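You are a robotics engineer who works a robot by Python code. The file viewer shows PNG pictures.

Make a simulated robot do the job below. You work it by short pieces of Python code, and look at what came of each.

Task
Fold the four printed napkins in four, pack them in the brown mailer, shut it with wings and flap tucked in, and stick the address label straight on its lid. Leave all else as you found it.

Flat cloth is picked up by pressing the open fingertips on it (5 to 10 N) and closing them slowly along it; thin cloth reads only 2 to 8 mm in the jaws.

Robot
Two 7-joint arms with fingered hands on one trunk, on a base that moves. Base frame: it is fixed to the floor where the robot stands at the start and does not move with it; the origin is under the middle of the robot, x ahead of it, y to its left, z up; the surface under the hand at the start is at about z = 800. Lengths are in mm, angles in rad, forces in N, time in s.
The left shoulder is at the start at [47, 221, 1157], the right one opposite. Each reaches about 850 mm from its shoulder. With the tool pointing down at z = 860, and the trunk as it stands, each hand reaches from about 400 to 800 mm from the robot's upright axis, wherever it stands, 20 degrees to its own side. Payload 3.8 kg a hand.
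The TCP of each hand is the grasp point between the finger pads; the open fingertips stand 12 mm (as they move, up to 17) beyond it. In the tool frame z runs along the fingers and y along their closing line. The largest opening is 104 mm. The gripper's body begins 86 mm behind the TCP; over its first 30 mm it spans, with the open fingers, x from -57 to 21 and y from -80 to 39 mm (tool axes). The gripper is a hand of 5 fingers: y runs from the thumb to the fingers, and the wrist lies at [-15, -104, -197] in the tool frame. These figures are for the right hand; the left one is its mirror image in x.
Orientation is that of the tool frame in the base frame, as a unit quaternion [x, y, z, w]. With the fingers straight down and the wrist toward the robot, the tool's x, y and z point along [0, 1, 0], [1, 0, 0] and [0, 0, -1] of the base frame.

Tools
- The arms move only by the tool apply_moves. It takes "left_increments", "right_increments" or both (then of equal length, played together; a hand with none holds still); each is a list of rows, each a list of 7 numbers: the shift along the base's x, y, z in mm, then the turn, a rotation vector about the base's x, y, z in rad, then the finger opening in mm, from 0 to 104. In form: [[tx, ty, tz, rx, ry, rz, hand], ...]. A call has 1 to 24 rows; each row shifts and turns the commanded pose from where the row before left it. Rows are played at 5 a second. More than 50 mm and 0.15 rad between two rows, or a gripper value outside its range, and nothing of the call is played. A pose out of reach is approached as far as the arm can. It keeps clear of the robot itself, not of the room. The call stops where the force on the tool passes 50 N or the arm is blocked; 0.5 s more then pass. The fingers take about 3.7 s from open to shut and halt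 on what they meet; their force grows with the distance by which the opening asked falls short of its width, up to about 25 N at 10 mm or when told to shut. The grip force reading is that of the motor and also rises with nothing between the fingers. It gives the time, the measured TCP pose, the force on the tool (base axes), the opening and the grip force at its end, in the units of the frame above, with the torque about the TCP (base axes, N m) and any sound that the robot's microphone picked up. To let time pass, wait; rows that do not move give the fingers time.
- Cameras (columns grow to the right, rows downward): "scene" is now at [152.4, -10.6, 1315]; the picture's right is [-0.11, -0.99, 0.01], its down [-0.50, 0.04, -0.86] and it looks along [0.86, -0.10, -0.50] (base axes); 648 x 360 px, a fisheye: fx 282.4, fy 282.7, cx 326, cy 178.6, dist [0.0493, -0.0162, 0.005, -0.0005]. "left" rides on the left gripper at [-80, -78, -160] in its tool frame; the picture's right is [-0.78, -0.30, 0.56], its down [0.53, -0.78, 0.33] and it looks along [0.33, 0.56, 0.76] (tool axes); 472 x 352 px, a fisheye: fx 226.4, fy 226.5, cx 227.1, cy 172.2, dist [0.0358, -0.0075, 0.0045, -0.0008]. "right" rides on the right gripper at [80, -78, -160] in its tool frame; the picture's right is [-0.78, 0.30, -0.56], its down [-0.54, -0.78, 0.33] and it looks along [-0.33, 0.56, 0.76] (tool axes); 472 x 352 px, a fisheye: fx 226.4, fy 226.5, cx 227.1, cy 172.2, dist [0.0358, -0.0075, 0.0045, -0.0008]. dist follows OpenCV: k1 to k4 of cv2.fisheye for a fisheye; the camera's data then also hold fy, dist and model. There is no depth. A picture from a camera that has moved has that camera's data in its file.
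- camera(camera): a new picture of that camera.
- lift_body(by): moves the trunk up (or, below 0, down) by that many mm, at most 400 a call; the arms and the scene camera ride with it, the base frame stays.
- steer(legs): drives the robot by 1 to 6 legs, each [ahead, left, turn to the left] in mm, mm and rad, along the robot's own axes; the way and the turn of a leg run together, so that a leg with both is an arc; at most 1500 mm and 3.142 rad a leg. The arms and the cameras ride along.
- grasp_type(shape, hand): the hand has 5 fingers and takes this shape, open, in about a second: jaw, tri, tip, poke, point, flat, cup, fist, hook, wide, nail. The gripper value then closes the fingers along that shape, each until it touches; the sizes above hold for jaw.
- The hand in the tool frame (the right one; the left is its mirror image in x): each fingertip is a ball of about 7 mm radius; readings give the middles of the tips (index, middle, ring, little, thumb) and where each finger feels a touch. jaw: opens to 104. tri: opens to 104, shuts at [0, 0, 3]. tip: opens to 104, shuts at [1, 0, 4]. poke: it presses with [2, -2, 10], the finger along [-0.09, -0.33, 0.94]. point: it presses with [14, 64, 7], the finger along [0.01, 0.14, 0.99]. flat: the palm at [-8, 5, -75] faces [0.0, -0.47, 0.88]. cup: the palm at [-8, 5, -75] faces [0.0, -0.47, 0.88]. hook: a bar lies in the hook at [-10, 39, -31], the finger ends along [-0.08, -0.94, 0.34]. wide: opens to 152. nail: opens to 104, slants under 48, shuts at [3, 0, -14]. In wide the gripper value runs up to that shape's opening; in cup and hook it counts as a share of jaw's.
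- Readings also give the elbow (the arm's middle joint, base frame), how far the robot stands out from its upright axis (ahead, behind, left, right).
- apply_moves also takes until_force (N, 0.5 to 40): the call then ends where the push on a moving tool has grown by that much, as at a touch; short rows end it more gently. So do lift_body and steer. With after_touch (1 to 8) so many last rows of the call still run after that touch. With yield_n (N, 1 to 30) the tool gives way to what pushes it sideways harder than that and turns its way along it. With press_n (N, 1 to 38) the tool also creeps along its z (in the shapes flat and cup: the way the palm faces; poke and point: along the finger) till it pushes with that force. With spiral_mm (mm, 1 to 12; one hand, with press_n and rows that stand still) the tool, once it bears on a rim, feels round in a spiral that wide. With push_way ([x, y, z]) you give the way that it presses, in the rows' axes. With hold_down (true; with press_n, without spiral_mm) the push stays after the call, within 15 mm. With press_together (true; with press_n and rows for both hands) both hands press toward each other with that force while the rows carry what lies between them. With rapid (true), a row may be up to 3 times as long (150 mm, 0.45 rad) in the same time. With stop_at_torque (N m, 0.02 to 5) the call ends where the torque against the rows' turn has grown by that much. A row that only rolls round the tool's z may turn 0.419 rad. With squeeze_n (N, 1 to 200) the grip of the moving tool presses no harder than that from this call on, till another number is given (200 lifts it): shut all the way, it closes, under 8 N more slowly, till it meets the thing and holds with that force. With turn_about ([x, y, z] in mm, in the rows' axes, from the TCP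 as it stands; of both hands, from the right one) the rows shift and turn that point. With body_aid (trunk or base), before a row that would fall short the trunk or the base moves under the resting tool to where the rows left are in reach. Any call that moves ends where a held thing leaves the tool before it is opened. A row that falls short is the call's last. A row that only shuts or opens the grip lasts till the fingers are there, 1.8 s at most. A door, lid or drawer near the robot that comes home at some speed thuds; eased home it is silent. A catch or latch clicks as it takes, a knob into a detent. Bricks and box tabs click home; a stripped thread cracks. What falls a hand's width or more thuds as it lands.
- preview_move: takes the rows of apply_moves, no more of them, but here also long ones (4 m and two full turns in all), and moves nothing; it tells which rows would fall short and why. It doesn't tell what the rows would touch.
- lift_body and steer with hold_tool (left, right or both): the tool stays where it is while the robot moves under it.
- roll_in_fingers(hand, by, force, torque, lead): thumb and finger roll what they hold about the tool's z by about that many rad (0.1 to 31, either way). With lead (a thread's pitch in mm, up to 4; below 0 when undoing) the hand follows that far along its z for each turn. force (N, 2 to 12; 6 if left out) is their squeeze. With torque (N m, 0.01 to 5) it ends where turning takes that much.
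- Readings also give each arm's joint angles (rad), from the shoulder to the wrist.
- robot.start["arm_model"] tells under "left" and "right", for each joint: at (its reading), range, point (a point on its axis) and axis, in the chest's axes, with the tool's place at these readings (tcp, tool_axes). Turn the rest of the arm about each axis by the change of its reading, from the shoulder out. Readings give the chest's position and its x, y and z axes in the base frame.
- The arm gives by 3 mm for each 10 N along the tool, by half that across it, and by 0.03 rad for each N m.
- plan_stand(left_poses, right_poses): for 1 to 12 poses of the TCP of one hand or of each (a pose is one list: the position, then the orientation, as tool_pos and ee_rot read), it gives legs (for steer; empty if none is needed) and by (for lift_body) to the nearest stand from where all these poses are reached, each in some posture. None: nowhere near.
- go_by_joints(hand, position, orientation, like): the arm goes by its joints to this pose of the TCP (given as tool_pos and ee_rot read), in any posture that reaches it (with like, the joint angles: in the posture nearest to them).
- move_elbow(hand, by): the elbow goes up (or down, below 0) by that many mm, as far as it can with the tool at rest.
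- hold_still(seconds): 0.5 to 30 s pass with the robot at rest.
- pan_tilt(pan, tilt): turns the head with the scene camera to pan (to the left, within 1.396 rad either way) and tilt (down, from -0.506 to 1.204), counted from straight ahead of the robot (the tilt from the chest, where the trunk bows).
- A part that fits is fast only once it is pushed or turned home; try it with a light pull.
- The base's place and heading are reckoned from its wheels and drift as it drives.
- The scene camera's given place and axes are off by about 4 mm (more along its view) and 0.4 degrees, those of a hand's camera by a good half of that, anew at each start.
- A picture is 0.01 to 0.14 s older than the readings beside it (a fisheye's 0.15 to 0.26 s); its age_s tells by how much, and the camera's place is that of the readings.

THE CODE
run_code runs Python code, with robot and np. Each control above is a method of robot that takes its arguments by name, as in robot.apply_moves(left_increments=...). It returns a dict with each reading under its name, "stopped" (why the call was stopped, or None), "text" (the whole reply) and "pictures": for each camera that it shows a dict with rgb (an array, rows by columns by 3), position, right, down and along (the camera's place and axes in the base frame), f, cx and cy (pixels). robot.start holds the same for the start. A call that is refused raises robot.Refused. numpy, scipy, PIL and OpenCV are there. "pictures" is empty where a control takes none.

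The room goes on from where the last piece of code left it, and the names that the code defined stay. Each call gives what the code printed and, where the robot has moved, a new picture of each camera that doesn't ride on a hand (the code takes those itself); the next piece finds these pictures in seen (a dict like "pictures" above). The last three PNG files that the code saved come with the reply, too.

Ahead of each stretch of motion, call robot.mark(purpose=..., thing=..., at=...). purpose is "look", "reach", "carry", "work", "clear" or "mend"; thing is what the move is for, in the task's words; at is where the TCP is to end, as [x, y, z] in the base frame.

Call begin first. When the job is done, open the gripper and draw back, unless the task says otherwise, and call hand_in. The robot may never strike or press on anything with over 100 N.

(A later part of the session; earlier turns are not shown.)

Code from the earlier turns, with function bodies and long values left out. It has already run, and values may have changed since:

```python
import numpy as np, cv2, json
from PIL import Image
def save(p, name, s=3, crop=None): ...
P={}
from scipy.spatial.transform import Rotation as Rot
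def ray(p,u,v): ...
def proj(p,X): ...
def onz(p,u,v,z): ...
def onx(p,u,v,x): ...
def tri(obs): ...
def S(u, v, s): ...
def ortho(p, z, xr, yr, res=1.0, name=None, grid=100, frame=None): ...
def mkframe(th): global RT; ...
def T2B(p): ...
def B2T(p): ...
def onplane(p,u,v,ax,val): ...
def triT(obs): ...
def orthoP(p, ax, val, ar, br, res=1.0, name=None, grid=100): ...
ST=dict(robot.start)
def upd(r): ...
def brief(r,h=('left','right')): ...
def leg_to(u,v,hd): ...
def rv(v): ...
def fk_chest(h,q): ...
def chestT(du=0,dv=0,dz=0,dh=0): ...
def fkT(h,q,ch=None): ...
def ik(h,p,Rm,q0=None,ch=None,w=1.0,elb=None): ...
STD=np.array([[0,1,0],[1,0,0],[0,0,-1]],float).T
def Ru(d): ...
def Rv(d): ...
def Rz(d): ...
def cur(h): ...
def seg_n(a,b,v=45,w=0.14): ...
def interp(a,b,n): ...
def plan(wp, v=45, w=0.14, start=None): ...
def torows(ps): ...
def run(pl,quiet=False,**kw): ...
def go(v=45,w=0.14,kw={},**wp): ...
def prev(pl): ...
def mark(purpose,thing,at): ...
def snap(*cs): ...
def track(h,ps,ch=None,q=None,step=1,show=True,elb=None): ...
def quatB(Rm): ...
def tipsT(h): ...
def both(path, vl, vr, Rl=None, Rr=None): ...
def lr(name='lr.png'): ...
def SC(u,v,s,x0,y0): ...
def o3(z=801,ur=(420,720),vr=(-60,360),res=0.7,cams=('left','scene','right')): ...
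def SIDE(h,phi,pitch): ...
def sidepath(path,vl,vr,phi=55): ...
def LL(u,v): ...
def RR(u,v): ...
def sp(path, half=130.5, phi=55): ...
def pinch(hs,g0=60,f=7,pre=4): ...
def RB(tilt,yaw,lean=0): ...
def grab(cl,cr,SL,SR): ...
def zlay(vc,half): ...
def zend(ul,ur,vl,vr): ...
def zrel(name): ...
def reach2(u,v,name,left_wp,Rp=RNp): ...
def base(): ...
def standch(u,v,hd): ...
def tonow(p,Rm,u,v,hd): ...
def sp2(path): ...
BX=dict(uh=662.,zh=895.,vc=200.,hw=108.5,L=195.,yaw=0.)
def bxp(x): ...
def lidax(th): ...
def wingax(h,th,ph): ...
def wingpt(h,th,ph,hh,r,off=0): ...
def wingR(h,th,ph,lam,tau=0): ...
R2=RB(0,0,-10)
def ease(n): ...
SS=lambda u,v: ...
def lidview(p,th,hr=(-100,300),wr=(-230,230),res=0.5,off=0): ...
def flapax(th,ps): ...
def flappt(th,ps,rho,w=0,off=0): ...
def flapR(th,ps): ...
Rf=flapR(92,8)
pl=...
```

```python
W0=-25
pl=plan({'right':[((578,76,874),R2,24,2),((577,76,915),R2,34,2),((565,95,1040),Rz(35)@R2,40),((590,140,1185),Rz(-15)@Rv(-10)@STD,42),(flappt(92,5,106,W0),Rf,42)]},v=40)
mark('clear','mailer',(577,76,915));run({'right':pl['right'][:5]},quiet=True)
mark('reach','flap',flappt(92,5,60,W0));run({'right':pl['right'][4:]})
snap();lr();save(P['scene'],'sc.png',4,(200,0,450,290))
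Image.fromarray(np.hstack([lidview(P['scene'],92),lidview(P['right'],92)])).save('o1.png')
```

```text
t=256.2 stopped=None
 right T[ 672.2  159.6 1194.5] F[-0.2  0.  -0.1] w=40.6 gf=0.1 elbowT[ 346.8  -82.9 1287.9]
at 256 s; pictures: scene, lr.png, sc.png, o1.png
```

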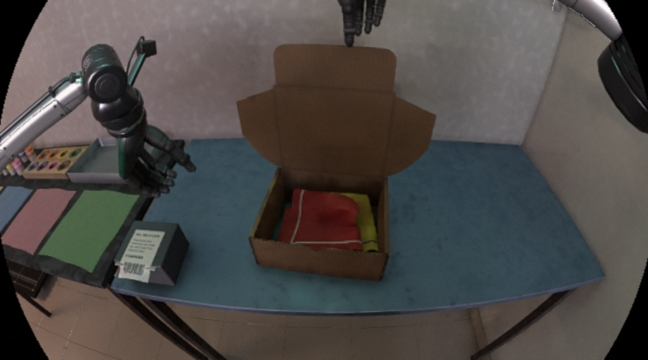

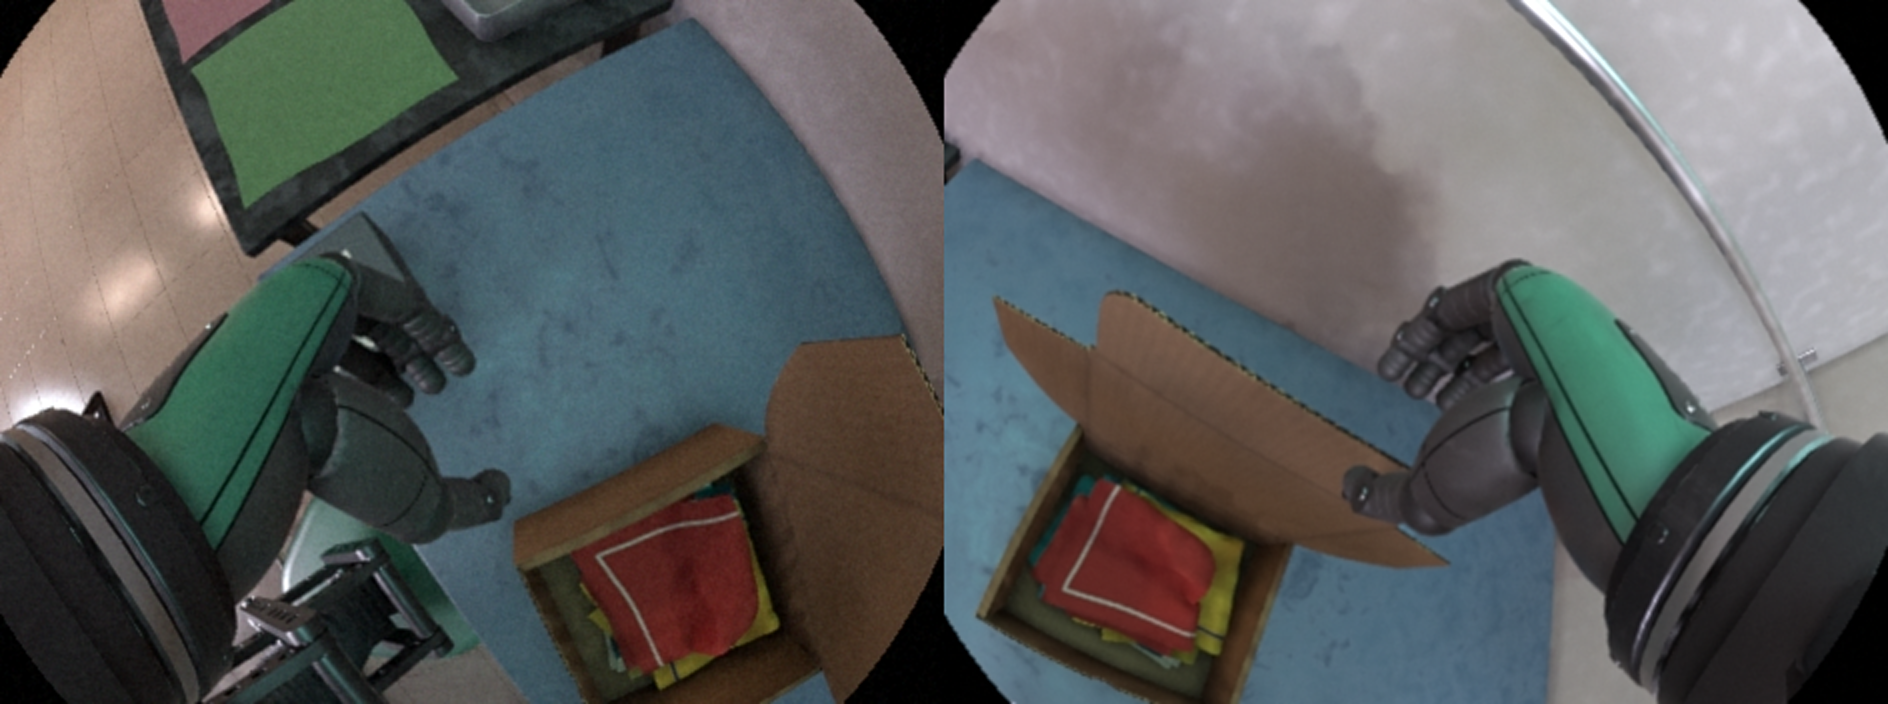

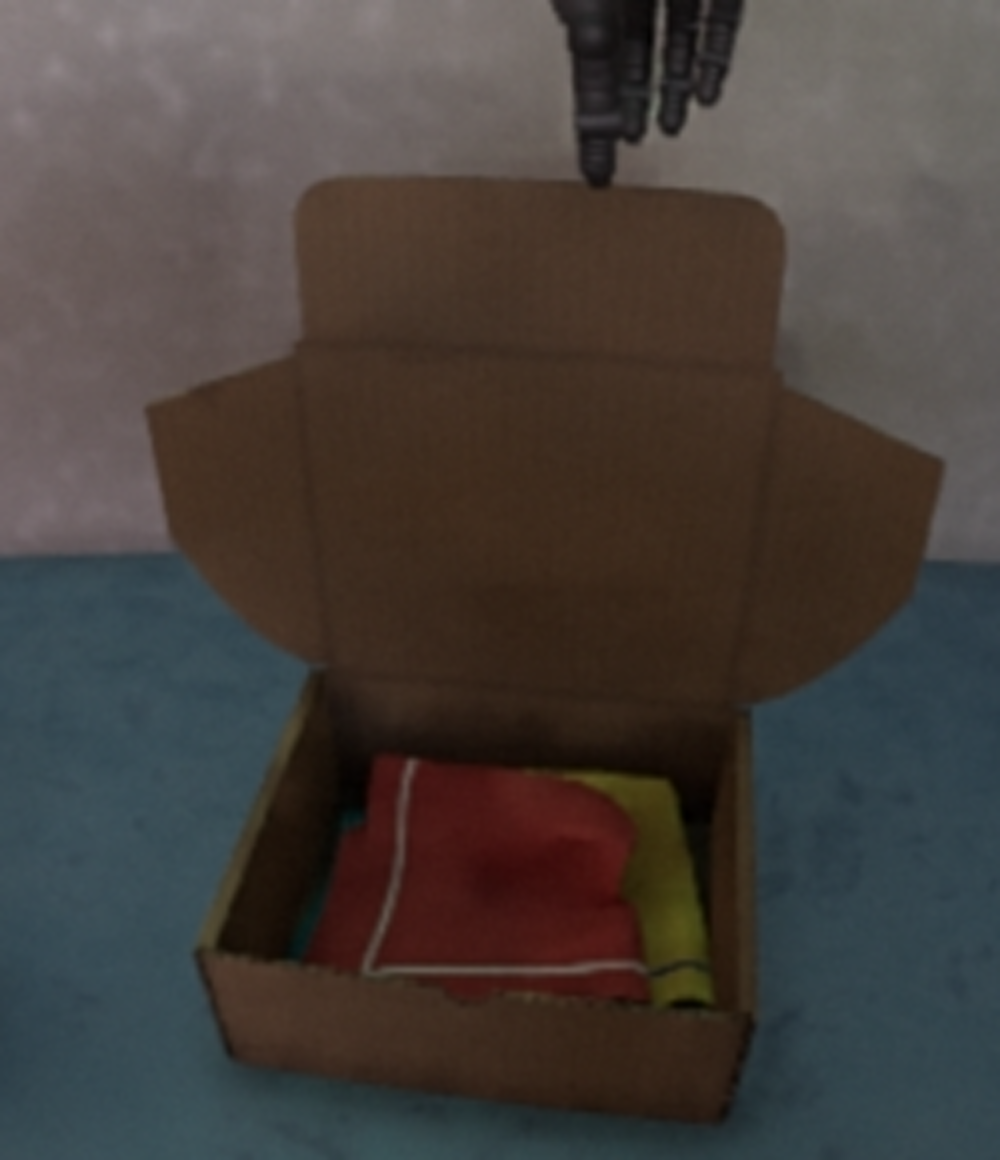

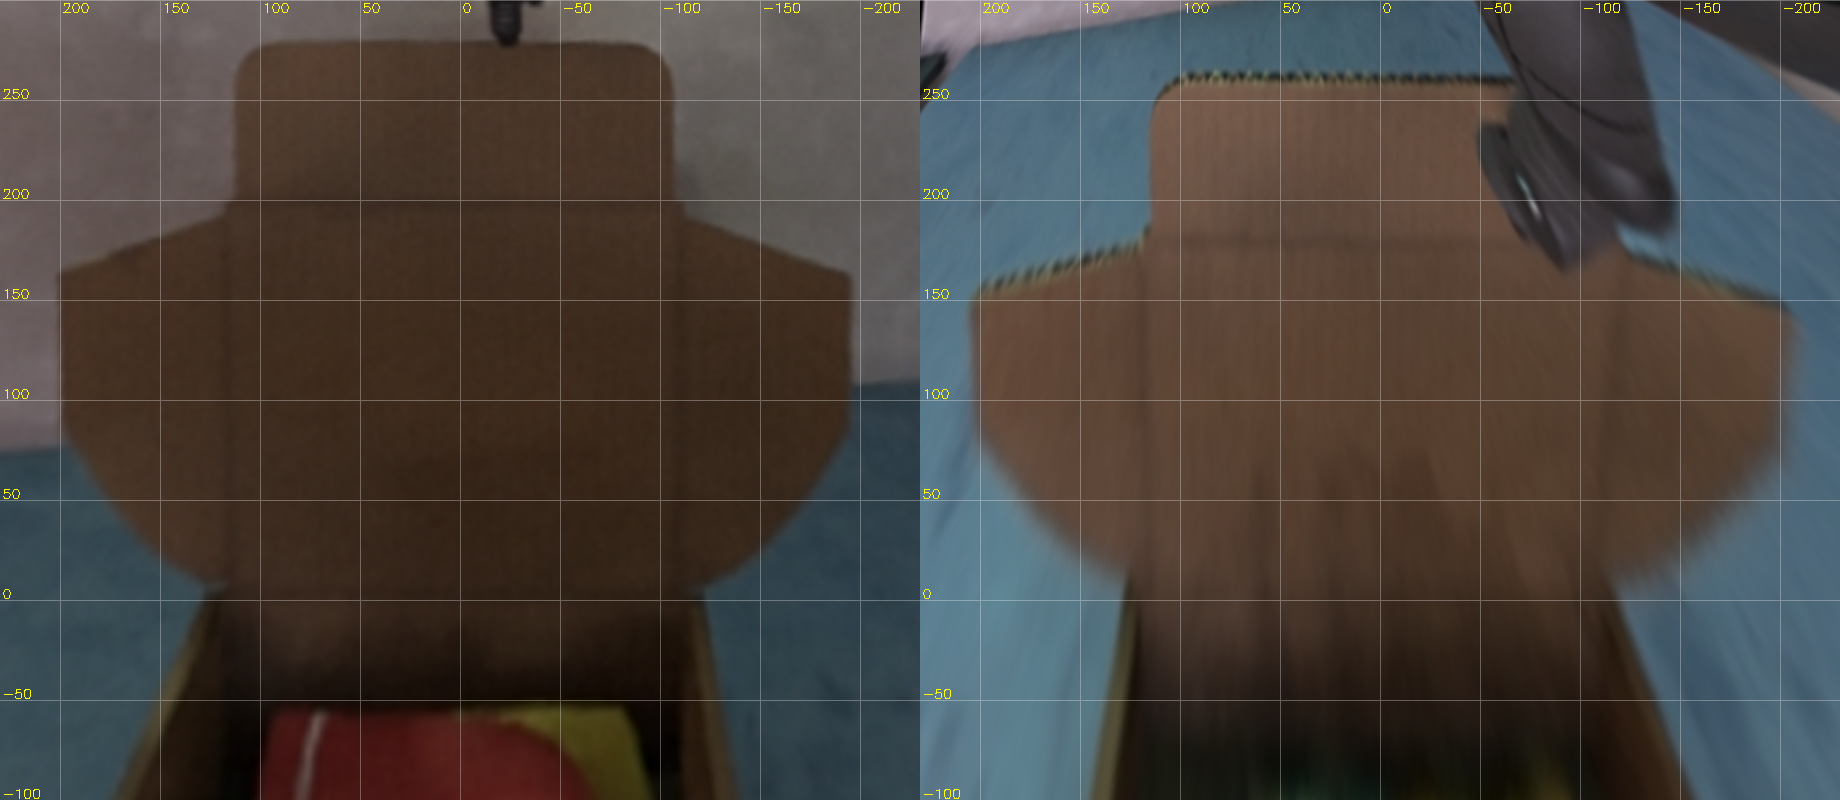

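```python
from scipy.optimize import least_squares
BX.update(W=247.,D=203.,wr=87.,wh1=85.,wh2=162.,FL=82.,fw=110.,th=92.,ps=3.,pL=0.,pR=0.,z0=799.)
def mpt(n):
    B=BX;s=1 if n[-1]=='L' else -1;h='left' if s>0 else 'right';k=n[:-1];ph=B['pL'] if s>0 else B['pR']
    if k=='Frim': return bxp([-B['D']+1.5,s*B['W']/2,0])
    if k=='Brim': return bxp([1.5,s*B['W']/2,0])
    if k=='Fbot': return bxp([-B['D']+1.5,s*B['W']/2,B['z0']-B['zh']])
    if k=='Bbot': return bxp([1.5,s*B['W']/2,B['z0']-B['zh']])
    if k=='wtop': return wingpt(h,B['th'],ph,B['wh2'],B['wr'])
    if k=='wbot': return wingpt(h,B['th'],ph,B['wh1'],B['wr'])
    if k=='lid': return flappt(B['th'],0,0,s*(B['hw']+1.5))
    if k=='flap': return flappt(B['th'],B['ps'],B['FL'],s*85)
    if k=='flapm': return flappt(B['th'],B['ps'],B['FL']-7.3,s*(B['fw']-7.3))
BIAS={'scene':np.array([5.,2,0]),'left':np.array([0.,5,0]),'right':np.zeros(3)}
def camof(p): return [k for k in P if P[k] is p][0]
def resid(obs):
    e=[]
    for n,(p,u,v) in obs:
        c=camof(p);o=B2T(p['position']);d=B2T(ray(p,u,v));d/=np.linalg.norm(d)
        if isinstance(n,tuple):
            a,b=mpt(n[0])+BIAS[c],mpt(n[1])+BIAS[c];nn=np.cross(b-a,d);e.append([(a-o)@nn/np.linalg.norm(nn),0,0])
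        else:
            x=mpt(n)+BIAS[c]-o;e.append(x-d*(x@d))
    return np.array(e)
def fitbox(obs,keys,bias=(),sig={}):
    x0=np.array([BX[k] for k in keys]+[BIAS[c][i] for c in bias for i in range(3)],float)
    sg=np.array([sig.get(k,100) for k in keys]+[4]*3*len(bias))
    def f(x):
        BX.update({k:float(a) for k,a in zip(keys,x)})
        for j,c in enumerate(bias): BIAS[c]=x[len(keys)+3*j:len(keys)+3*j+3].copy()
        return np.concatenate([resid(obs).ravel(),(x-x0)/sg*1.5])
    s=least_squares(f,x0);f(s.x)
    print({k:round(BX[k],1) for k in keys},{c:BIAS[c] for c in bias});print('res',np.round(np.linalg.norm(resid(obs),axis=1),1))
SS=lambda u,v:(P['scene'],*SC(u,v,4,200,0))
FE=('flapL','flapR')
obs=[('wtopL',RR(993,298)),('lidL',RR(1090,348)),('BrimL',RR(1078,425)),('FrimL',RR(975,615)),('wtopR',RR(1450,565)),('BrimR',RR(1293,547)),(FE,RR(1135,298)),(FE,RR(1250,368)),(FE,RR(1380,445)),
('wtopL',SS(147,408)),('wbotL',SS(170,535)),('lidL',SS(297,345)),('lidR',SS(781,373)),('wtopR',SS(944,461)),('wbotR',SS(912,598)),('BrimL',SS(313,668)),('BrimR',SS(750,712)),('FrimL',SS(196,952)),('FrimR',SS(756,1016)),('FbotL',SS(232,1058)),('FbotR',SS(725,1121)),(FE,SS(345,177)),(FE,SS(550,179)),(FE,SS(730,192)),
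('FrimL',LL(517,570)),('FbotL',LL(514,521)),('BbotL',LL(713,424)),('BrimL',LL(764,437)),('wbotL',LL(800,343)),('wtopL',LL(903,336))]
fitbox(obs,['uh','vc','zh','yaw','th','ps','pL','pR','W','D','hw','L','wr','wh1','wh2','FL'],('scene','left'))
print(flappt(BX['th'],BX['ps'],82,W0),cur('right')[0])
```

```text
{'uh': 673.7, 'vc': 187.6, 'zh': 891.4, 'yaw': -8.0, 'th': 90.6, 'ps': -0.5, 'pL': -1.0, 'pR': -0.1, 'W': 248.0, 'D': 201.9, 'hw': 110.5, 'L': 197.8, 'wr': 85.8, 'wh1': 85.2, 'wh2': 162.1, 'FL': 81.2} {'scene': array([ 1.7, -1. ,  3.4]), 'left': array([-4.1,  2.6,  5.9])}
res [0.5 0.7 1.  1.9 0.2 2.1 1.7 0.5 1.2 0.2 0.7 0.3 0.9 0.7 0.8 1.3 1.2 1.1 0.2 0.8 0.3 0.5 0.5 0.1 4.5 0.9 1.  2.3 0.6 0.6]
[ 673.7  162.3 1171.2] [ 672.2  159.6 1194.5]
at 256 s; pictures: none, as the robot has not moved
```

```python
TH0=BX['th']
def tq(r,h): return B2T(np.array(r[h+'_wrist_torque'])*1000)
r=run(plan({'right':[(flappt(TH0,0,80,W0),flapR(TH0,0),30,2),(flappt(TH0,0,60,W0),flapR(TH0,0),16,2),(flappt(TH0,0,60,W0),flapR(TH0,0),0,1)]}),squeeze_n=8)
print(r['right_touch'],tq(r,'right'))
mark('work','flap',flappt(TH0,102,60,W0))
ps=[(*cur('right'),0.)]+[(flappt(TH0,a,60,W0),flapR(TH0,a),0.) for a in (3,9,16,23,30,37,44)]
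r=run({'right':ps});print(r.get('right_touch'),tq(r,'right'))
snap();lr();save(P['scene'],'sc.png',4,(200,0,450,290))
```

```text
t=258.8 stopped=None
 right T[ 672.8  162.2 1149.3] F[-0.2 -0.2  0. ] w=0.5 gf=8.1 elbowT[ 357.4  -79.8 1266.9]
[[5.4, -1.2, 2.7], [-10.4, -1.7, 3.0], [-26.9, -1.7, 0.4], [-43.3, -2.5, -11.4], [0.5, -4.6, 2.9]] [-61.1  19.1  80. ]
t=260.7 stopped=None
 right T[ 628.7  170.1 1139.6] F[-1.1  2.3  9.8] w=0.8 gf=7.9 elbowT[ 338.4 -129.9 1272.9]
[[7.3, 3.1, 2.4], [-10.7, 0.3, 2.1], [-27.9, -2.6, -1.7], [-41.1, -1.7, -12.8], [-0.3, -1.8, 3.0]] [-91.8 125.2  70. ]
at 261 s; pictures: scene, lr.png, sc.png
```

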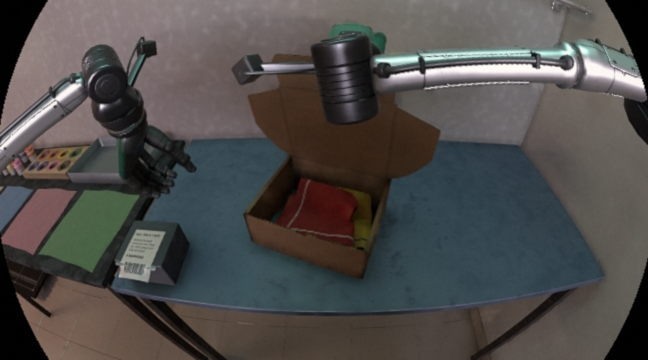

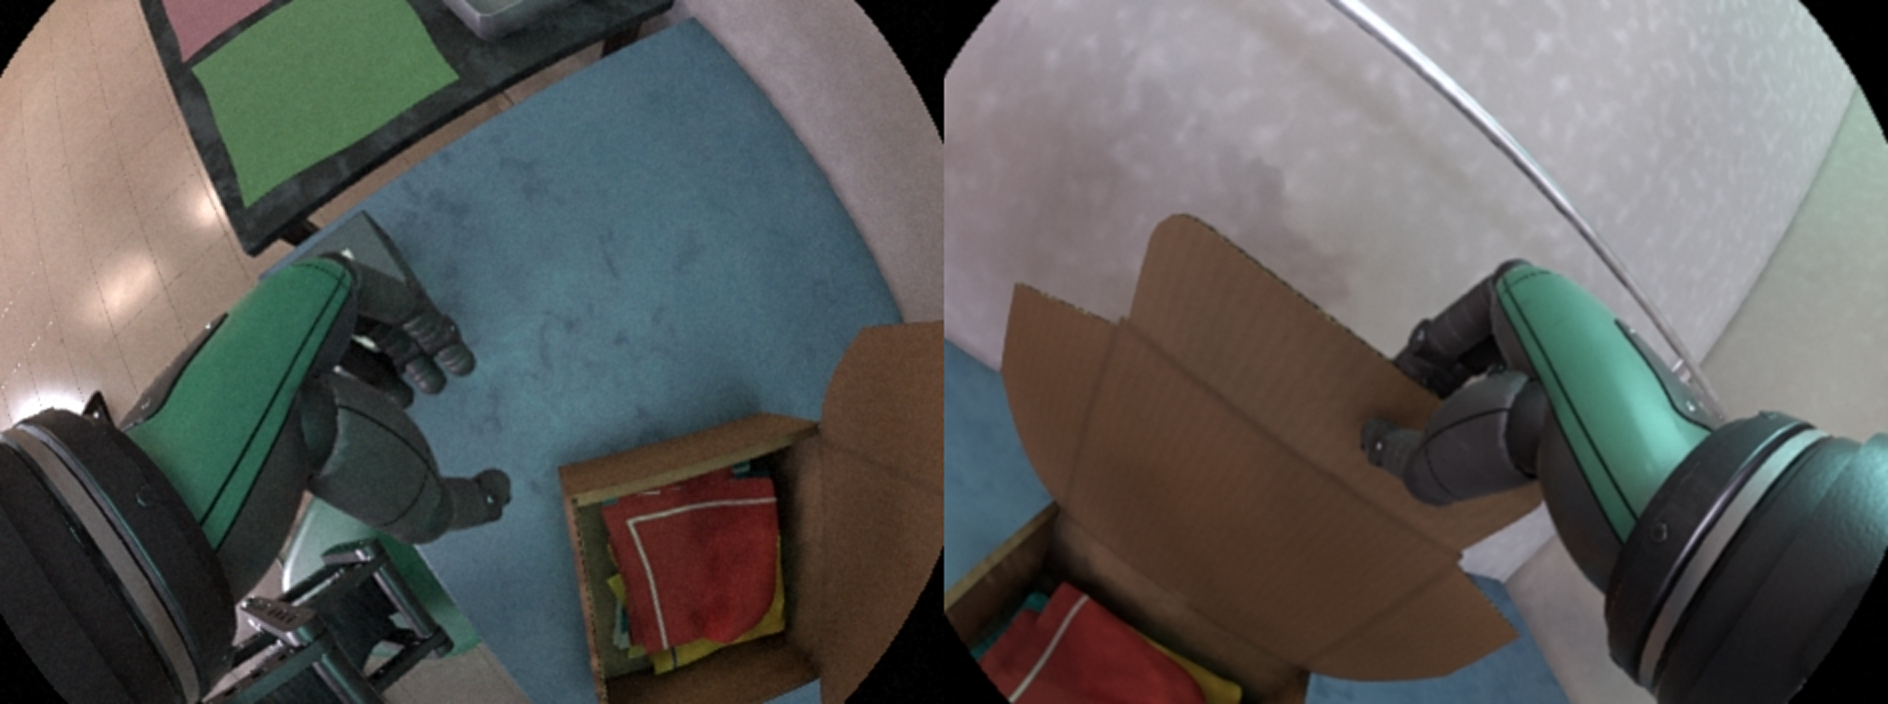

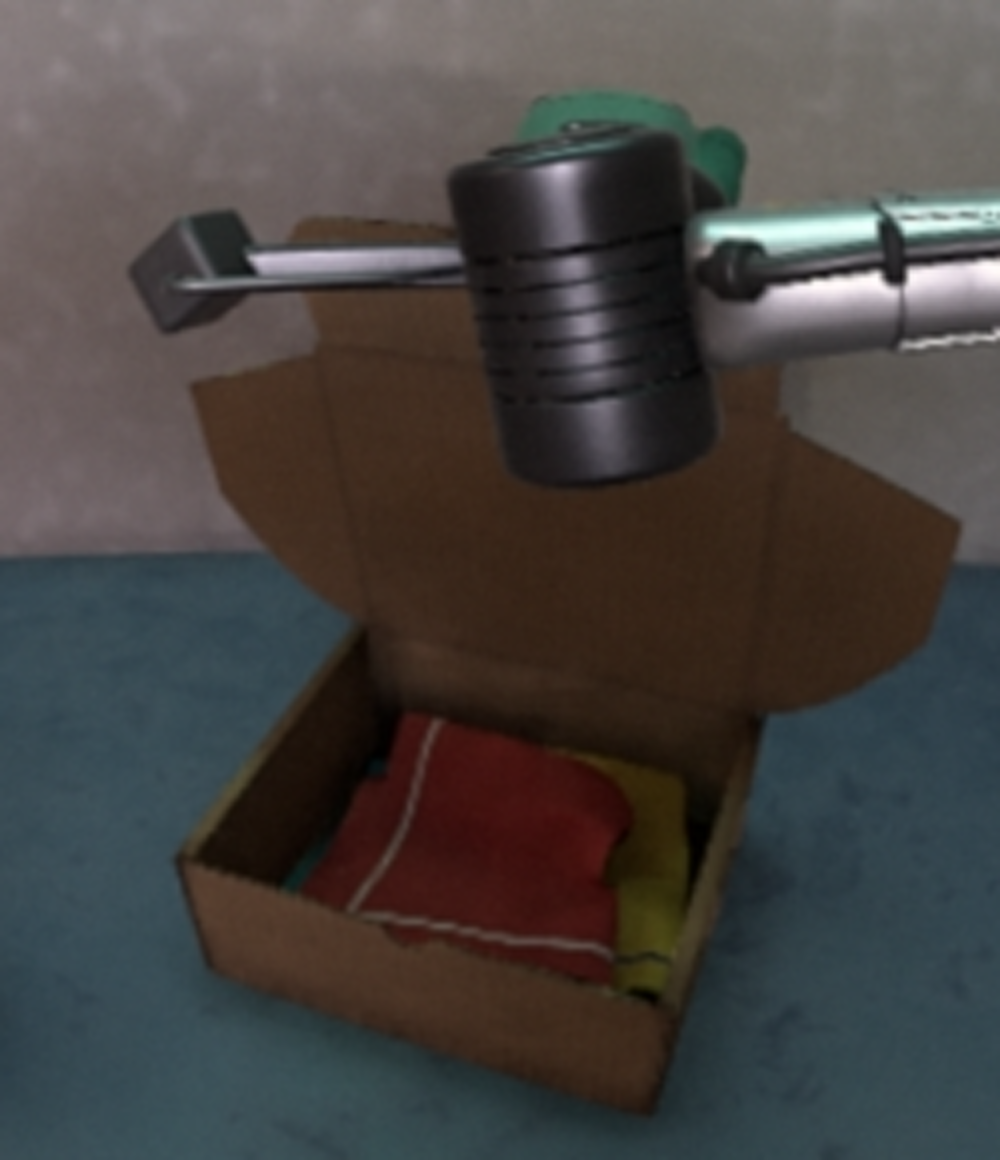

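```python
obs=[('wtopL',RR(1017,283)),('lidL',RR(1120,320)),('BrimL',RR(1058,505)),('lidR',RR(1462,555)),('wtopR',RR(1517,635)),('BrimR',RR(1308,670)),(FE,RR(1200,220)),(FE,RR(1300,287)),(FE,RR(1390,357)),('wbotL',RR(1002,375)),('wbotR',RR(1428,677)),
('wtopL',SS(190,385)),('wbotL',SS(221,490)),('lidL',SS(316,345)),('lidR',SS(788,417)),('wtopR',SS(960,523)),('wbotR',SS(927,643)),('BrimL',SS(362,622)),('BrimR',SS(768,714)),('FrimL',SS(177,860)),('FrimR',SS(680,1020)),('FbotL',SS(212,965)),('FbotR',SS(652,1113)),
('FrimL',LL(566,497)),('FbotL',LL(558,467)),('BbotL',LL(763,413)),('BrimL',LL(820,424)),('wbotL',LL(865,327))]
fitbox(obs,['uh','vc','zh','yaw','th','ps','pL','pR'])
print(r['text'])
p,Rm=cur('right');f,m=flapax(BX['th'],BX['ps']);c=flappt(BX['th'],0,0);Y=Rz(BX['yaw'])
print('rho',(p-c)@(Y@f),'off',(p-c)@(Y@m),'w',(p-c)@Y[:,1], 'rel rot',np.degrees(Rot.from_matrix(flapR(BX['th'],BX['ps']).T@Rm).as_rotvec()))
```

```text
{'uh': 695.1, 'vc': 173.6, 'zh': 891.1, 'yaw': -20.3, 'th': 80.2, 'ps': 7.3, 'pL': -1.7, 'pR': 1.0} {}
res [2.7 2.  5.4 4.5 2.6 3.6 1.2 1.3 0.  1.7 9.9 2.5 2.6 1.6 1.6 1.1 0.9 2.8 2.  3.1 6.3 1.1 1.1 4.3 1.3 2.  1.  0.5]
time: 260.7
left_tool_pos: [655.7, 228.1, 1009.9]
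left_ee_rot: [0.212, 0.935, -0.274, 0.076]
left_force: [0.2, 0.0, -0.4]
left_wrist_torque: [-0.01, 0.02, -0.02]
left_gripper_width: 44.2
left_gripper_force: 0.0
left_shape: jaw
left_fingertips: [[-4.8, 29.2, 4.9], [10.2, 28.3, 3.9], [28.2, 30.2, -0.1], [43.9, 32.5, -12.4], [0.4, -29.8, 2.2]]
left_joint angles: [1.721, 1.208, -1.386, 2.053, 1.391, -1.663, 2.398]
left_elbow: [455.0, 553.9, 1161.0]
right_tool_pos: [647.5, -69.9, 1139.6]
right_ee_rot: [0.802, 0.469, 0.191, 0.317]
right_force: [-0.2, 2.5, 9.8]
right_wrist_torque: [-0.04, 0.15, 0.07]
right_gripper_width: 0.8
right_gripper_force: 7.9
right_shape: jaw
right_fingertips: [[5.4, 6.6, 4.4], [-11.8, 5.1, 3.6], [-27.7, 2.6, 0.2], [-41.8, 1.8, -12.1], [1.3, -6.4, 1.4]]
right_touch: [[7.3, 3.1, 2.4], [-10.7, 0.3, 2.1], [-27.9, -2.6, -1.7], [-41.1, -1.7, -12.8], [-0.3, -1.8, 3.0]]
right_joint angles: [2.189, 0.469, -1.871, 1.984, 0.531, -1.506, 1.796]
right_elbow: [268.1, -244.0, 1272.9]
right joints allow a turn about the tool's z of: [1.571, -1.222]
trunk travel left (down, up): [-231.0, 225.0]
robot x, y, heading: [112.5, 171.2, -0.372]
stands out: [600.0, 370.0, 550.0, 390.0]
chest position: [120.4, 165.8, 1158.9]
chest axes: [[0.9237, -0.3594, -0.1327], [0.3626, 0.932, -0.0004], [0.1238, -0.0477, 0.9912]]
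head pan, tilt: [0.0, 0.579]
rho 59.27424876983521 off -10.413697807898222 w -26.335275665084108 rel rot [-26.2   6.8 -10.6]
at 261 s; pictures: none, as the robot has not moved
```

```python
BX.update(pit=0.,rol=0.)
def RBX(): return Rz(BX['yaw'])@Rv(BX['pit'])@Ru(BX['rol'])
def bxp(x): return np.array([BX['uh'],BX['vc'],BX['zh']])+RBX()@np.asarray(x,float)
BX['Hh']=92.4
_m=mpt
def mpt(n):
    B=BX;s=1 if n[-1]=='L' else -1;k=n[:-1]
    if k=='Fbot': return bxp([-B['D']+1.5,s*B['W']/2,-B['Hh']])
    if k=='Bbot': return bxp([1.5,s*B['W']/2,-B['Hh']])
    return _m(n)
fitbox(obs,['uh','vc','zh','yaw','th','ps','pL','pR','pit','rol'])
print([mpt(k) for k in ('FbotL','FbotR','BbotL','BbotR')])
def edges():
    B=BX;E=[('FrimL','FrimR'),('FrimL','BrimL'),('FrimR','BrimR'),('FrimL','FbotL'),('FrimR','FbotR'),('FbotL','FbotR'),('FbotL','BbotL'),('FbotR','BbotR'),('BrimL','BbotL'),('BrimR','BbotR'),('lidL','lidR'),('flapL','flapR')]
    L=[(mpt(a),mpt(b)) for a,b in E]
    for h,s,ph in (('left',1,B['pL']),('right',-1,B['pR'])):
        o=[(5,0),(8,12),(18,32),(33,50),(57,70),(B['wh1'],B['wr']),(B['wh2'],B['wr']),(191,0),(5,0)]
        q=[wingpt(h,B['th'],ph,a,b) for a,b in o];L+=list(zip(q[:-1],q[1:]))
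        q=[flappt(B['th'],B['ps'],a,s*b) for a,b in ((0,108),(57,108),(74,101),(81,85))];L+=list(zip(q[:-1],q[1:]))
    return L
def overlay(c,s=2,crop=None):
    p=P[c];im=p['rgb'];x0=y0=0
    if crop: x0,y0,x1,y1=crop;im=im[y0:y1,x0:x1]
    im=cv2.resize(np.ascontiguousarray(im),None,fx=s,fy=s,interpolation=cv2.INTER_CUBIC)
    im=(255*(im/255.)**0.7).astype(np.uint8)
    for a,b in edges():
        X=a+np.linspace(0,1,max(2,int(np.linalg.norm(b-a)/8)))[:,None]*(b-a)+BIAS[c]
        for x,y in proj(p,T2B(X)): cv2.circle(im,(int(round((x-x0+.5)*s-.5)),int(round((y-y0+.5)*s-.5))),1,(0,255,255),-1)
    return im
def ov():
    Image.fromarray(np.hstack([overlay('left'),overlay('right')])).save('ov.png');Image.fromarray(overlay('scene',4,(200,0,450,290))).save('ovs.png')
snap();ov()
```

```text
{'uh': 695.1, 'vc': 173.9, 'zh': 891.7, 'yaw': -20.1, 'th': 81.4, 'ps': 7.9, 'pL': -1.5, 'pR': 0.7, 'pit': -1.4, 'rol': 0.4} {}
res [2.1 1.9 5.7 4.2 2.7 3.2 1.4 1.3 0.2 2.5 9.7 2.7 1.5 2.2 0.8 1.4 0.8 3.5 2.1 1.2 4.  2.6 1.1 3.5 2.  0.9 0.6 0.3]
[array([551.9, 358.9, 795.3]), array([466.7, 126. , 793.7]), array([741.4, 289.6, 800.2]), array([656.3,  56.7, 798.6])]
at 261 s; pictures: ov.png, ovs.png
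```

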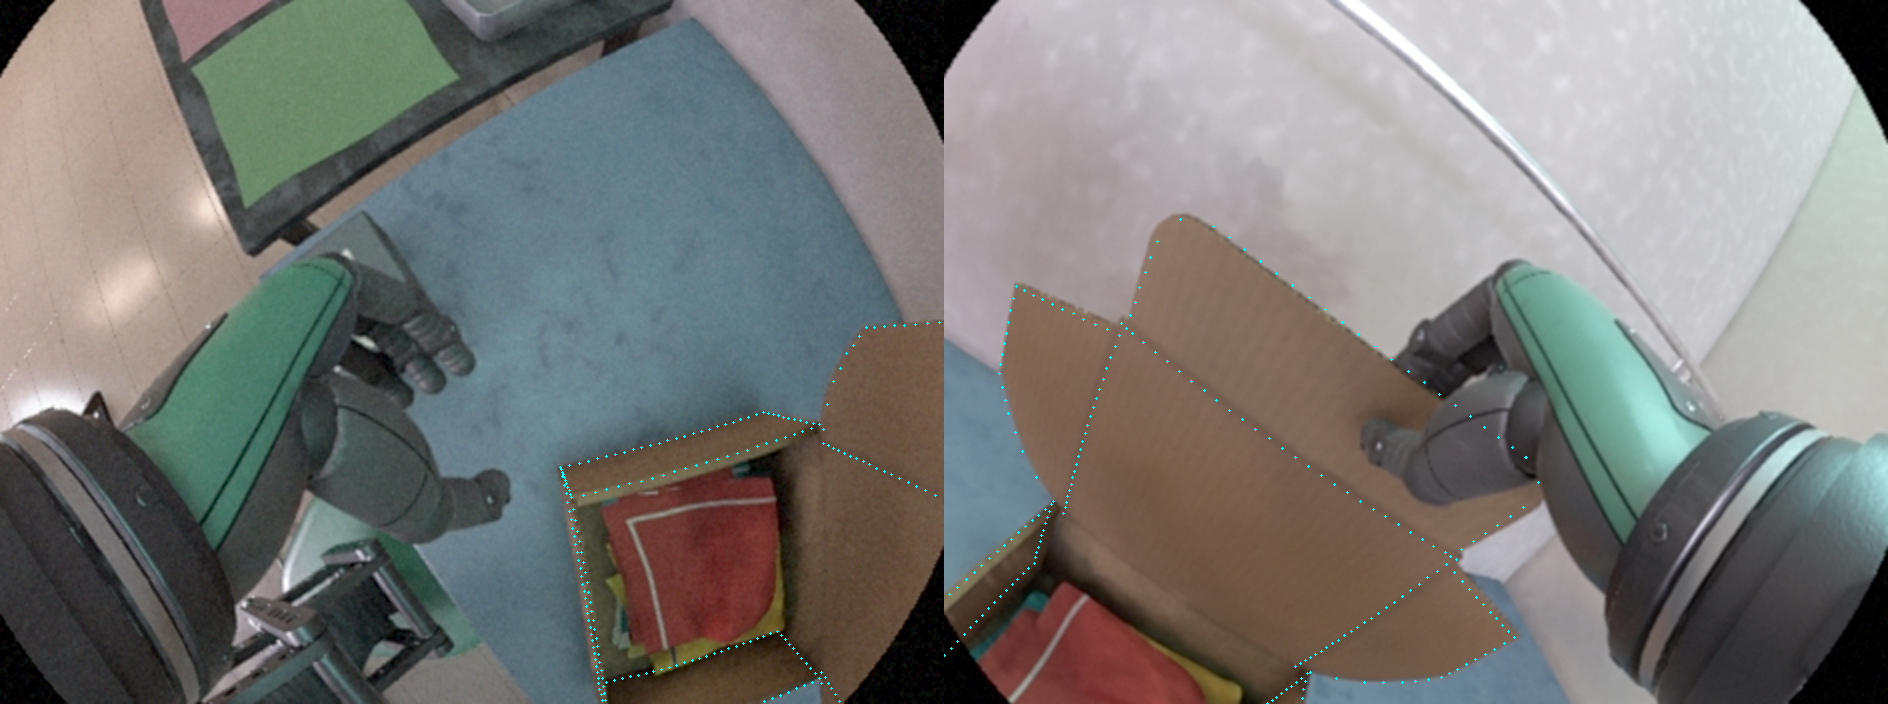

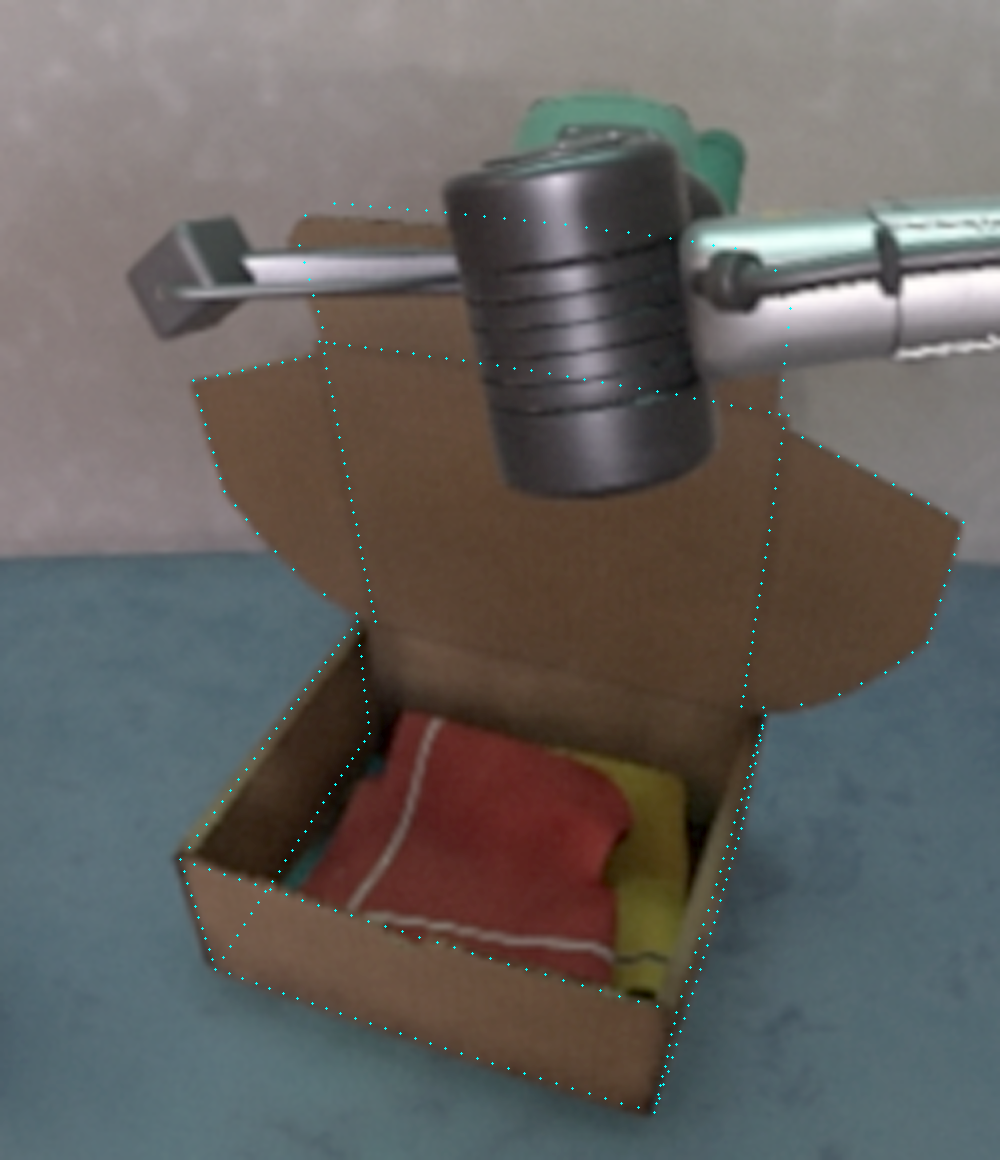

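```python
BX.update(pit=0.,rol=0.,uh=695.,vc=173.7,zh=891.4,yaw=-20.2,th=80.,ps=18.)
BL=np.array([-4,3,4.])
RL=lambda yaw:Rz(yaw)@RB(-6,0,-5)
tgt=bxp([-122,119.5,26])+BL
pl=plan({'left':[((535,440,1000),Rz(45)@Rv(-8)@STD,44),((550,420,985),Rv(-8)@STD,42),((585,375,960),Rz(-60)@Rv(-8)@STD,40),(tgt,RL(-22),40)]},v=40,w=0.145)
r=prev(pl);track('left',pl['left'],step=4)
```

```text
28 rows: every row is in reach
left fingertips at the last pose, as now bent (base frame): [[672.0, 65.0, 920.0], [685.0, 54.0, 922.0], [696.0, 42.0, 927.0], [706.0, 32.0, 941.0], [717.0, 104.0, 916.0]]
0 [ 528.1  450.7 1009.9] q [1.72, 1.21, -1.39, 2.05, 1.39, -1.66, 2.4] e 0.0 0.00 elb [ 221.9  682.1 1161.4] wr [ 456.   458.5 1221.6]
4 [ 532.   444.6 1004.2] q [1.78, 1.06, -1.5, 2.09, 1.12, -1.8, 2.08] e 0.0 0.00 elb [ 257.7  660.6 1169.2] wr [ 449.4  395.5 1206.3]
8 [537.5 436.7 997.5] q [1.83, 1.04, -1.62, 2.19, 0.88, -1.74, 1.73] e 0.0 0.00 elb [ 263.6  656.1 1173.3] wr [ 424.5  368.9 1178.3]
12 [547.5 423.3 987.5] q [1.81, 1.22, -1.63, 2.24, 0.88, -1.28, 1.26] e 0.0 0.00 elb [ 217.6  684.1 1164.9] wr [ 415.8  421.1 1168.3]
16 [563.1 403.1 975.6] q [1.78, 1.27, -1.64, 2.1, 1.18, -0.87, 0.59] e 0.0 0.00 elb [ 205.4  689.7 1160. ] wr [ 447.9  467.1 1156.4]
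20 [580.6 380.6 963.1] q [1.68, 1.15, -1.57, 1.82, 1.8, -0.8, -0.35] e 0.0 0.00 elb [ 237.4  673.9 1150. ] wr [ 512.8  493.6 1144. ]
24 [599.  356.1 943.5] q [1.57, 0.9, -1.46, 1.45, 2.13, -1.08, -1.07] e 0.0 0.00 elb [ 293.2  630.9 1129. ] wr [ 588.9  485.9 1125.4]
28 [617.8 331.  921.4] q [1.56, 0.57, -1.44, 0.98, 2.19, -1.47, -1.63] e 0.0 0.00 elb [ 351.1  551.2 1118.9] wr [ 663.2  446.9 1107.3]
at 261 s; pictures: scene
```

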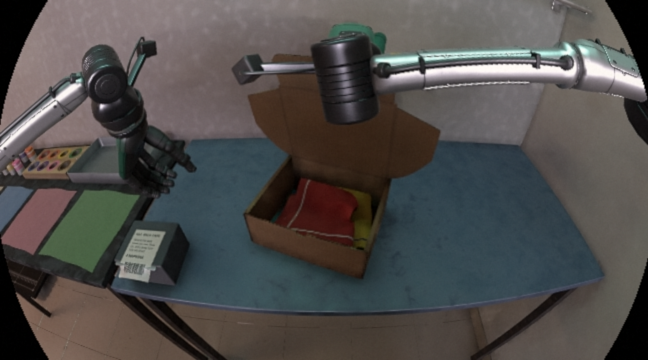

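```python
mark('reach','mailer',bxp([-122,119.5,-20])+BL)
run(pl);brief(ST,['right']);snap();lr();save(P['scene'],'sc.png',4,(200,0,450,290));o3(895,(440,780),(160,460),0.6,('left','scene'));print(tipsT('left'))
```

```text
t=268.1 stopped=None
 left T[619.2 330.4 921.6] F[-0.1  0.1 -0.3] w=41.9 gf=0.0 elbowT[ 352.8  548.5 1118.8]
t=268.1 stopped=None
 right T[ 629.3  170.1 1139.2] F[-1.5  1.3  8.6] w=1.3 gf=8.1 elbowT[ 338.7 -130.9 1271.9]
[[603.  307.3 920. ]
 [618.2 301.  922.2]
 [633.9 294.4 927.3]
 [646.7 288.6 940.7]
 [630.2 356.6 916. ]]
at 268 s; pictures: scene, lr.png, sc.png, o1.png
```

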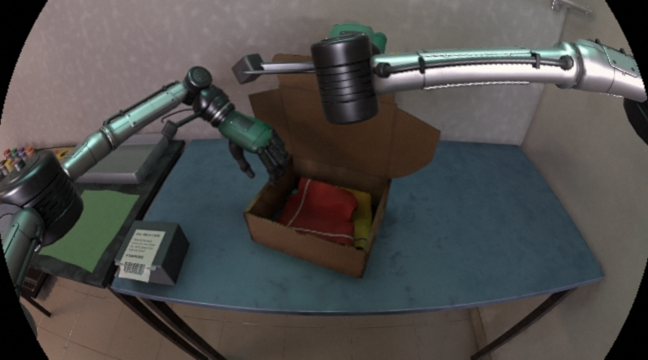

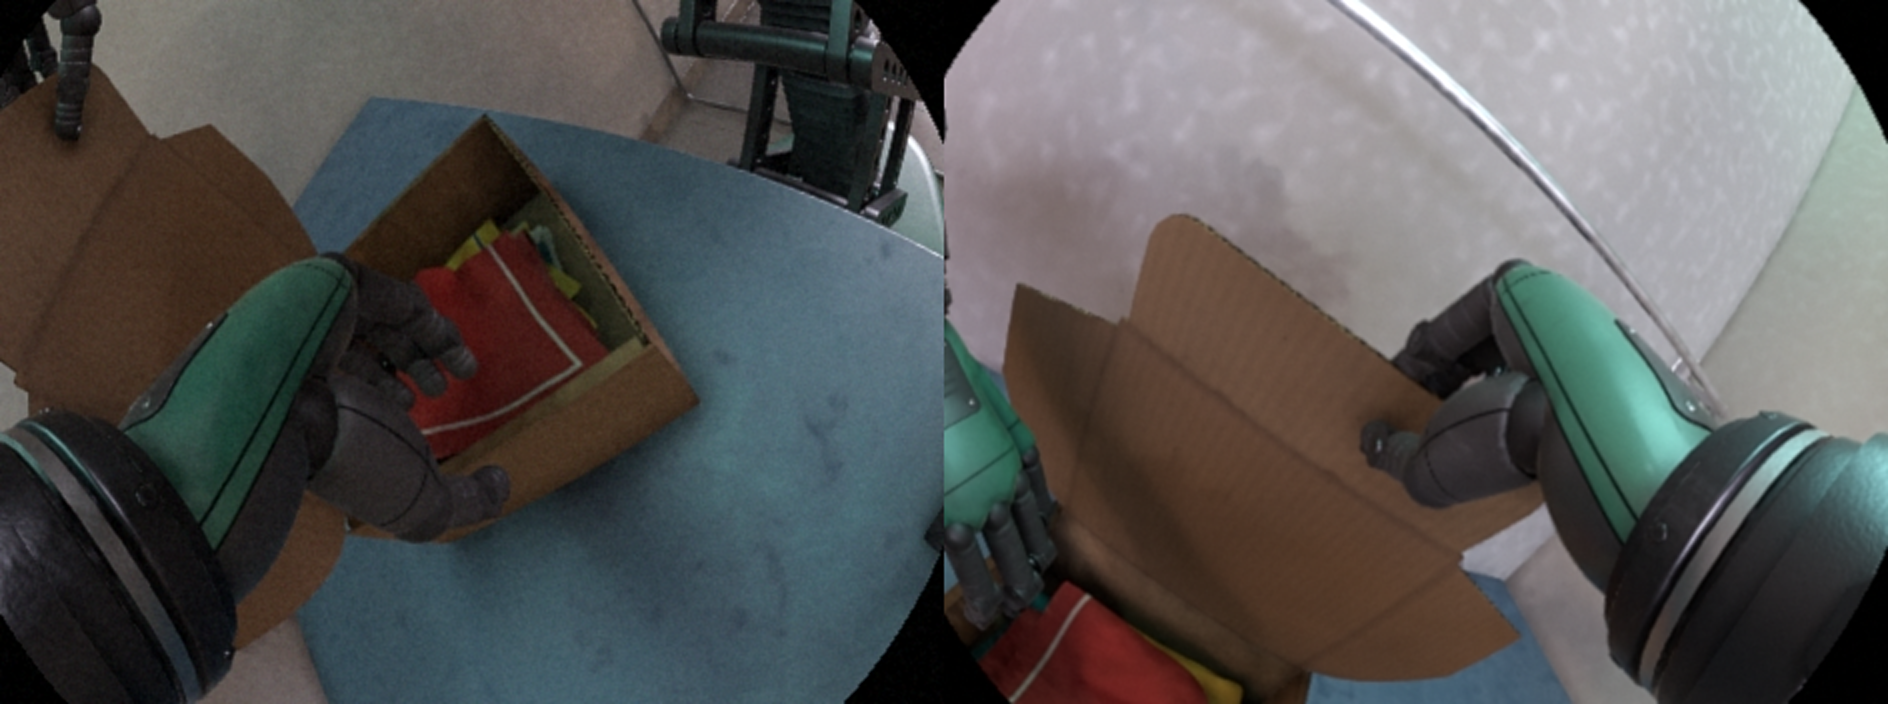

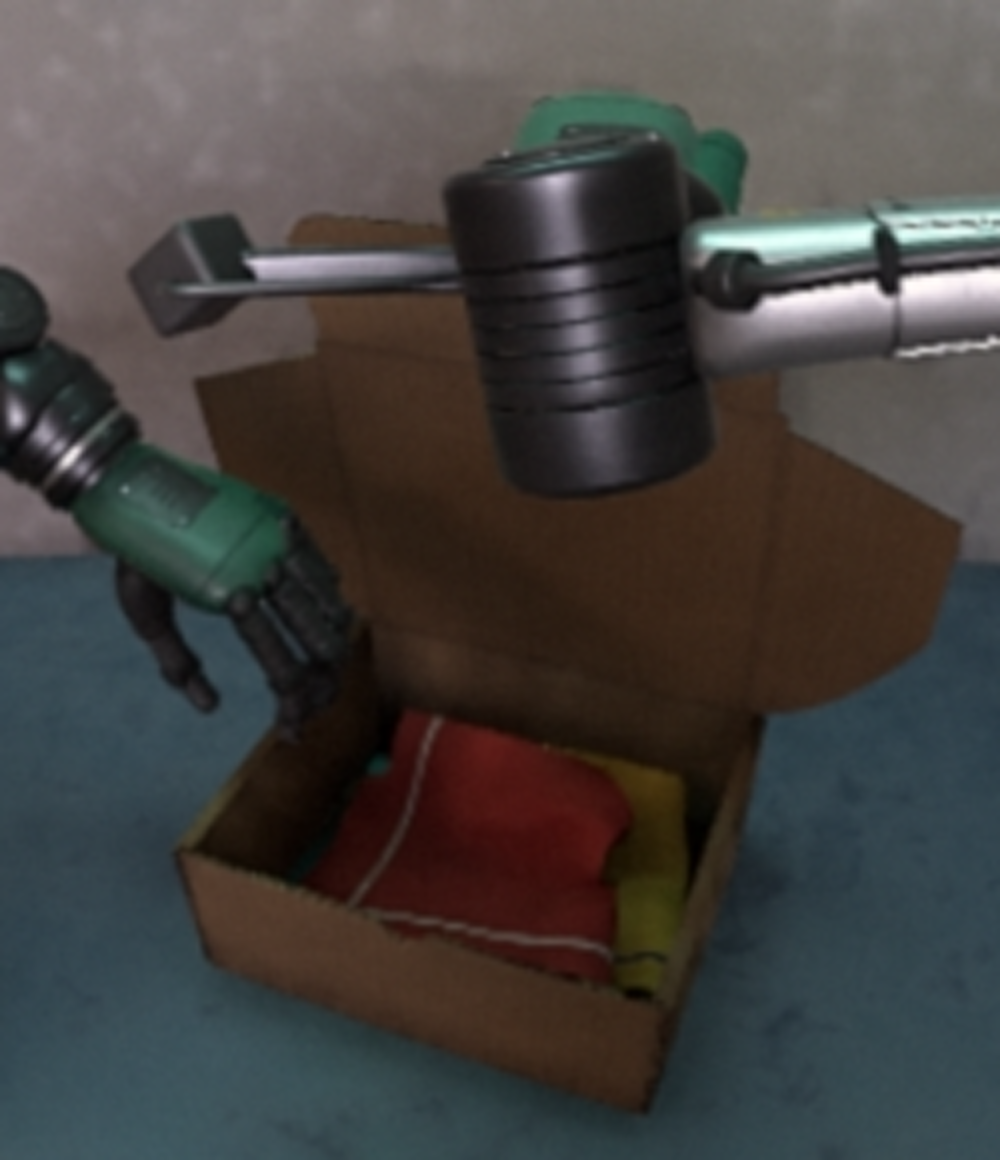

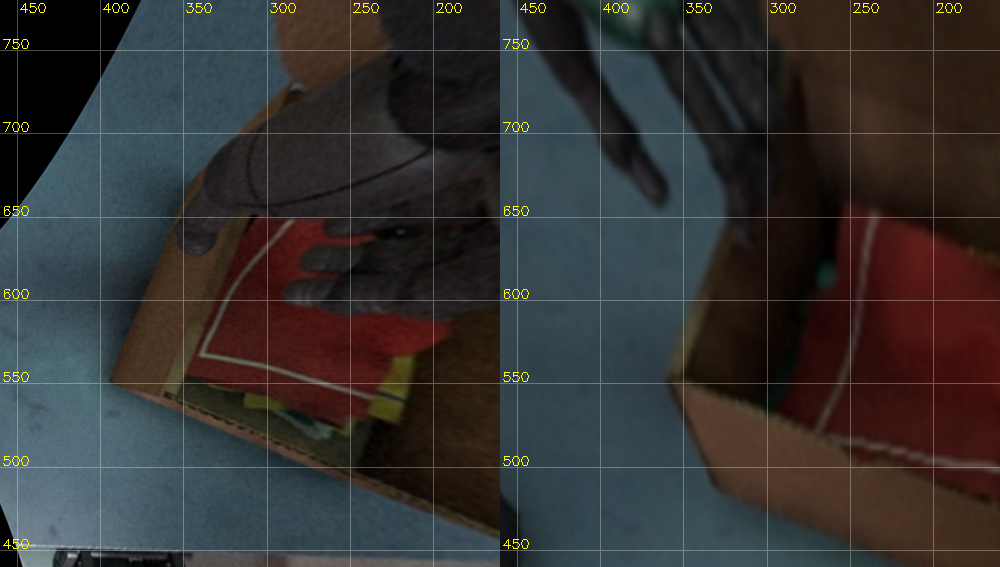

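```python
pl=plan({'left':[((619,329,895),RL(-22),34,2),((619,329,874),RL(-22),22,2),((619,329,874),RL(-22),0,1)]},v=30)
r=run(pl,squeeze_n=12);brief(r,['right']);print(r['left_touch'],tq(r,'left'),tq(r,'right'))
snap();lr();save(P['scene'],'sc.png',4,(200,0,450,290))
```

```text
t=270.8 stopped=None
 left T[618.4 328.  873.9] F[-1.5 -2.1  0.2] w=5.2 gf=11.9 elbowT[ 353.6  541.4 1102.1]
t=270.8 stopped=None
 right T[ 629.   170.1 1139.1] F[-0.7  2.2  8.7] w=1.3 gf=8.1 elbowT[ 338.2 -129.9 1272. ]
[[-6.2, 4.3, 2.1], [11.0, 4.3, 3.9], [28.1, 4.1, 0.1], [42.5, 4.5, -12.6], [-0.2, -4.7, 2.7]] [  23.8  -33.6 -150. ] [ 32.5 109.3  30. ]
at 271 s; pictures: scene, lr.png, sc.png
```

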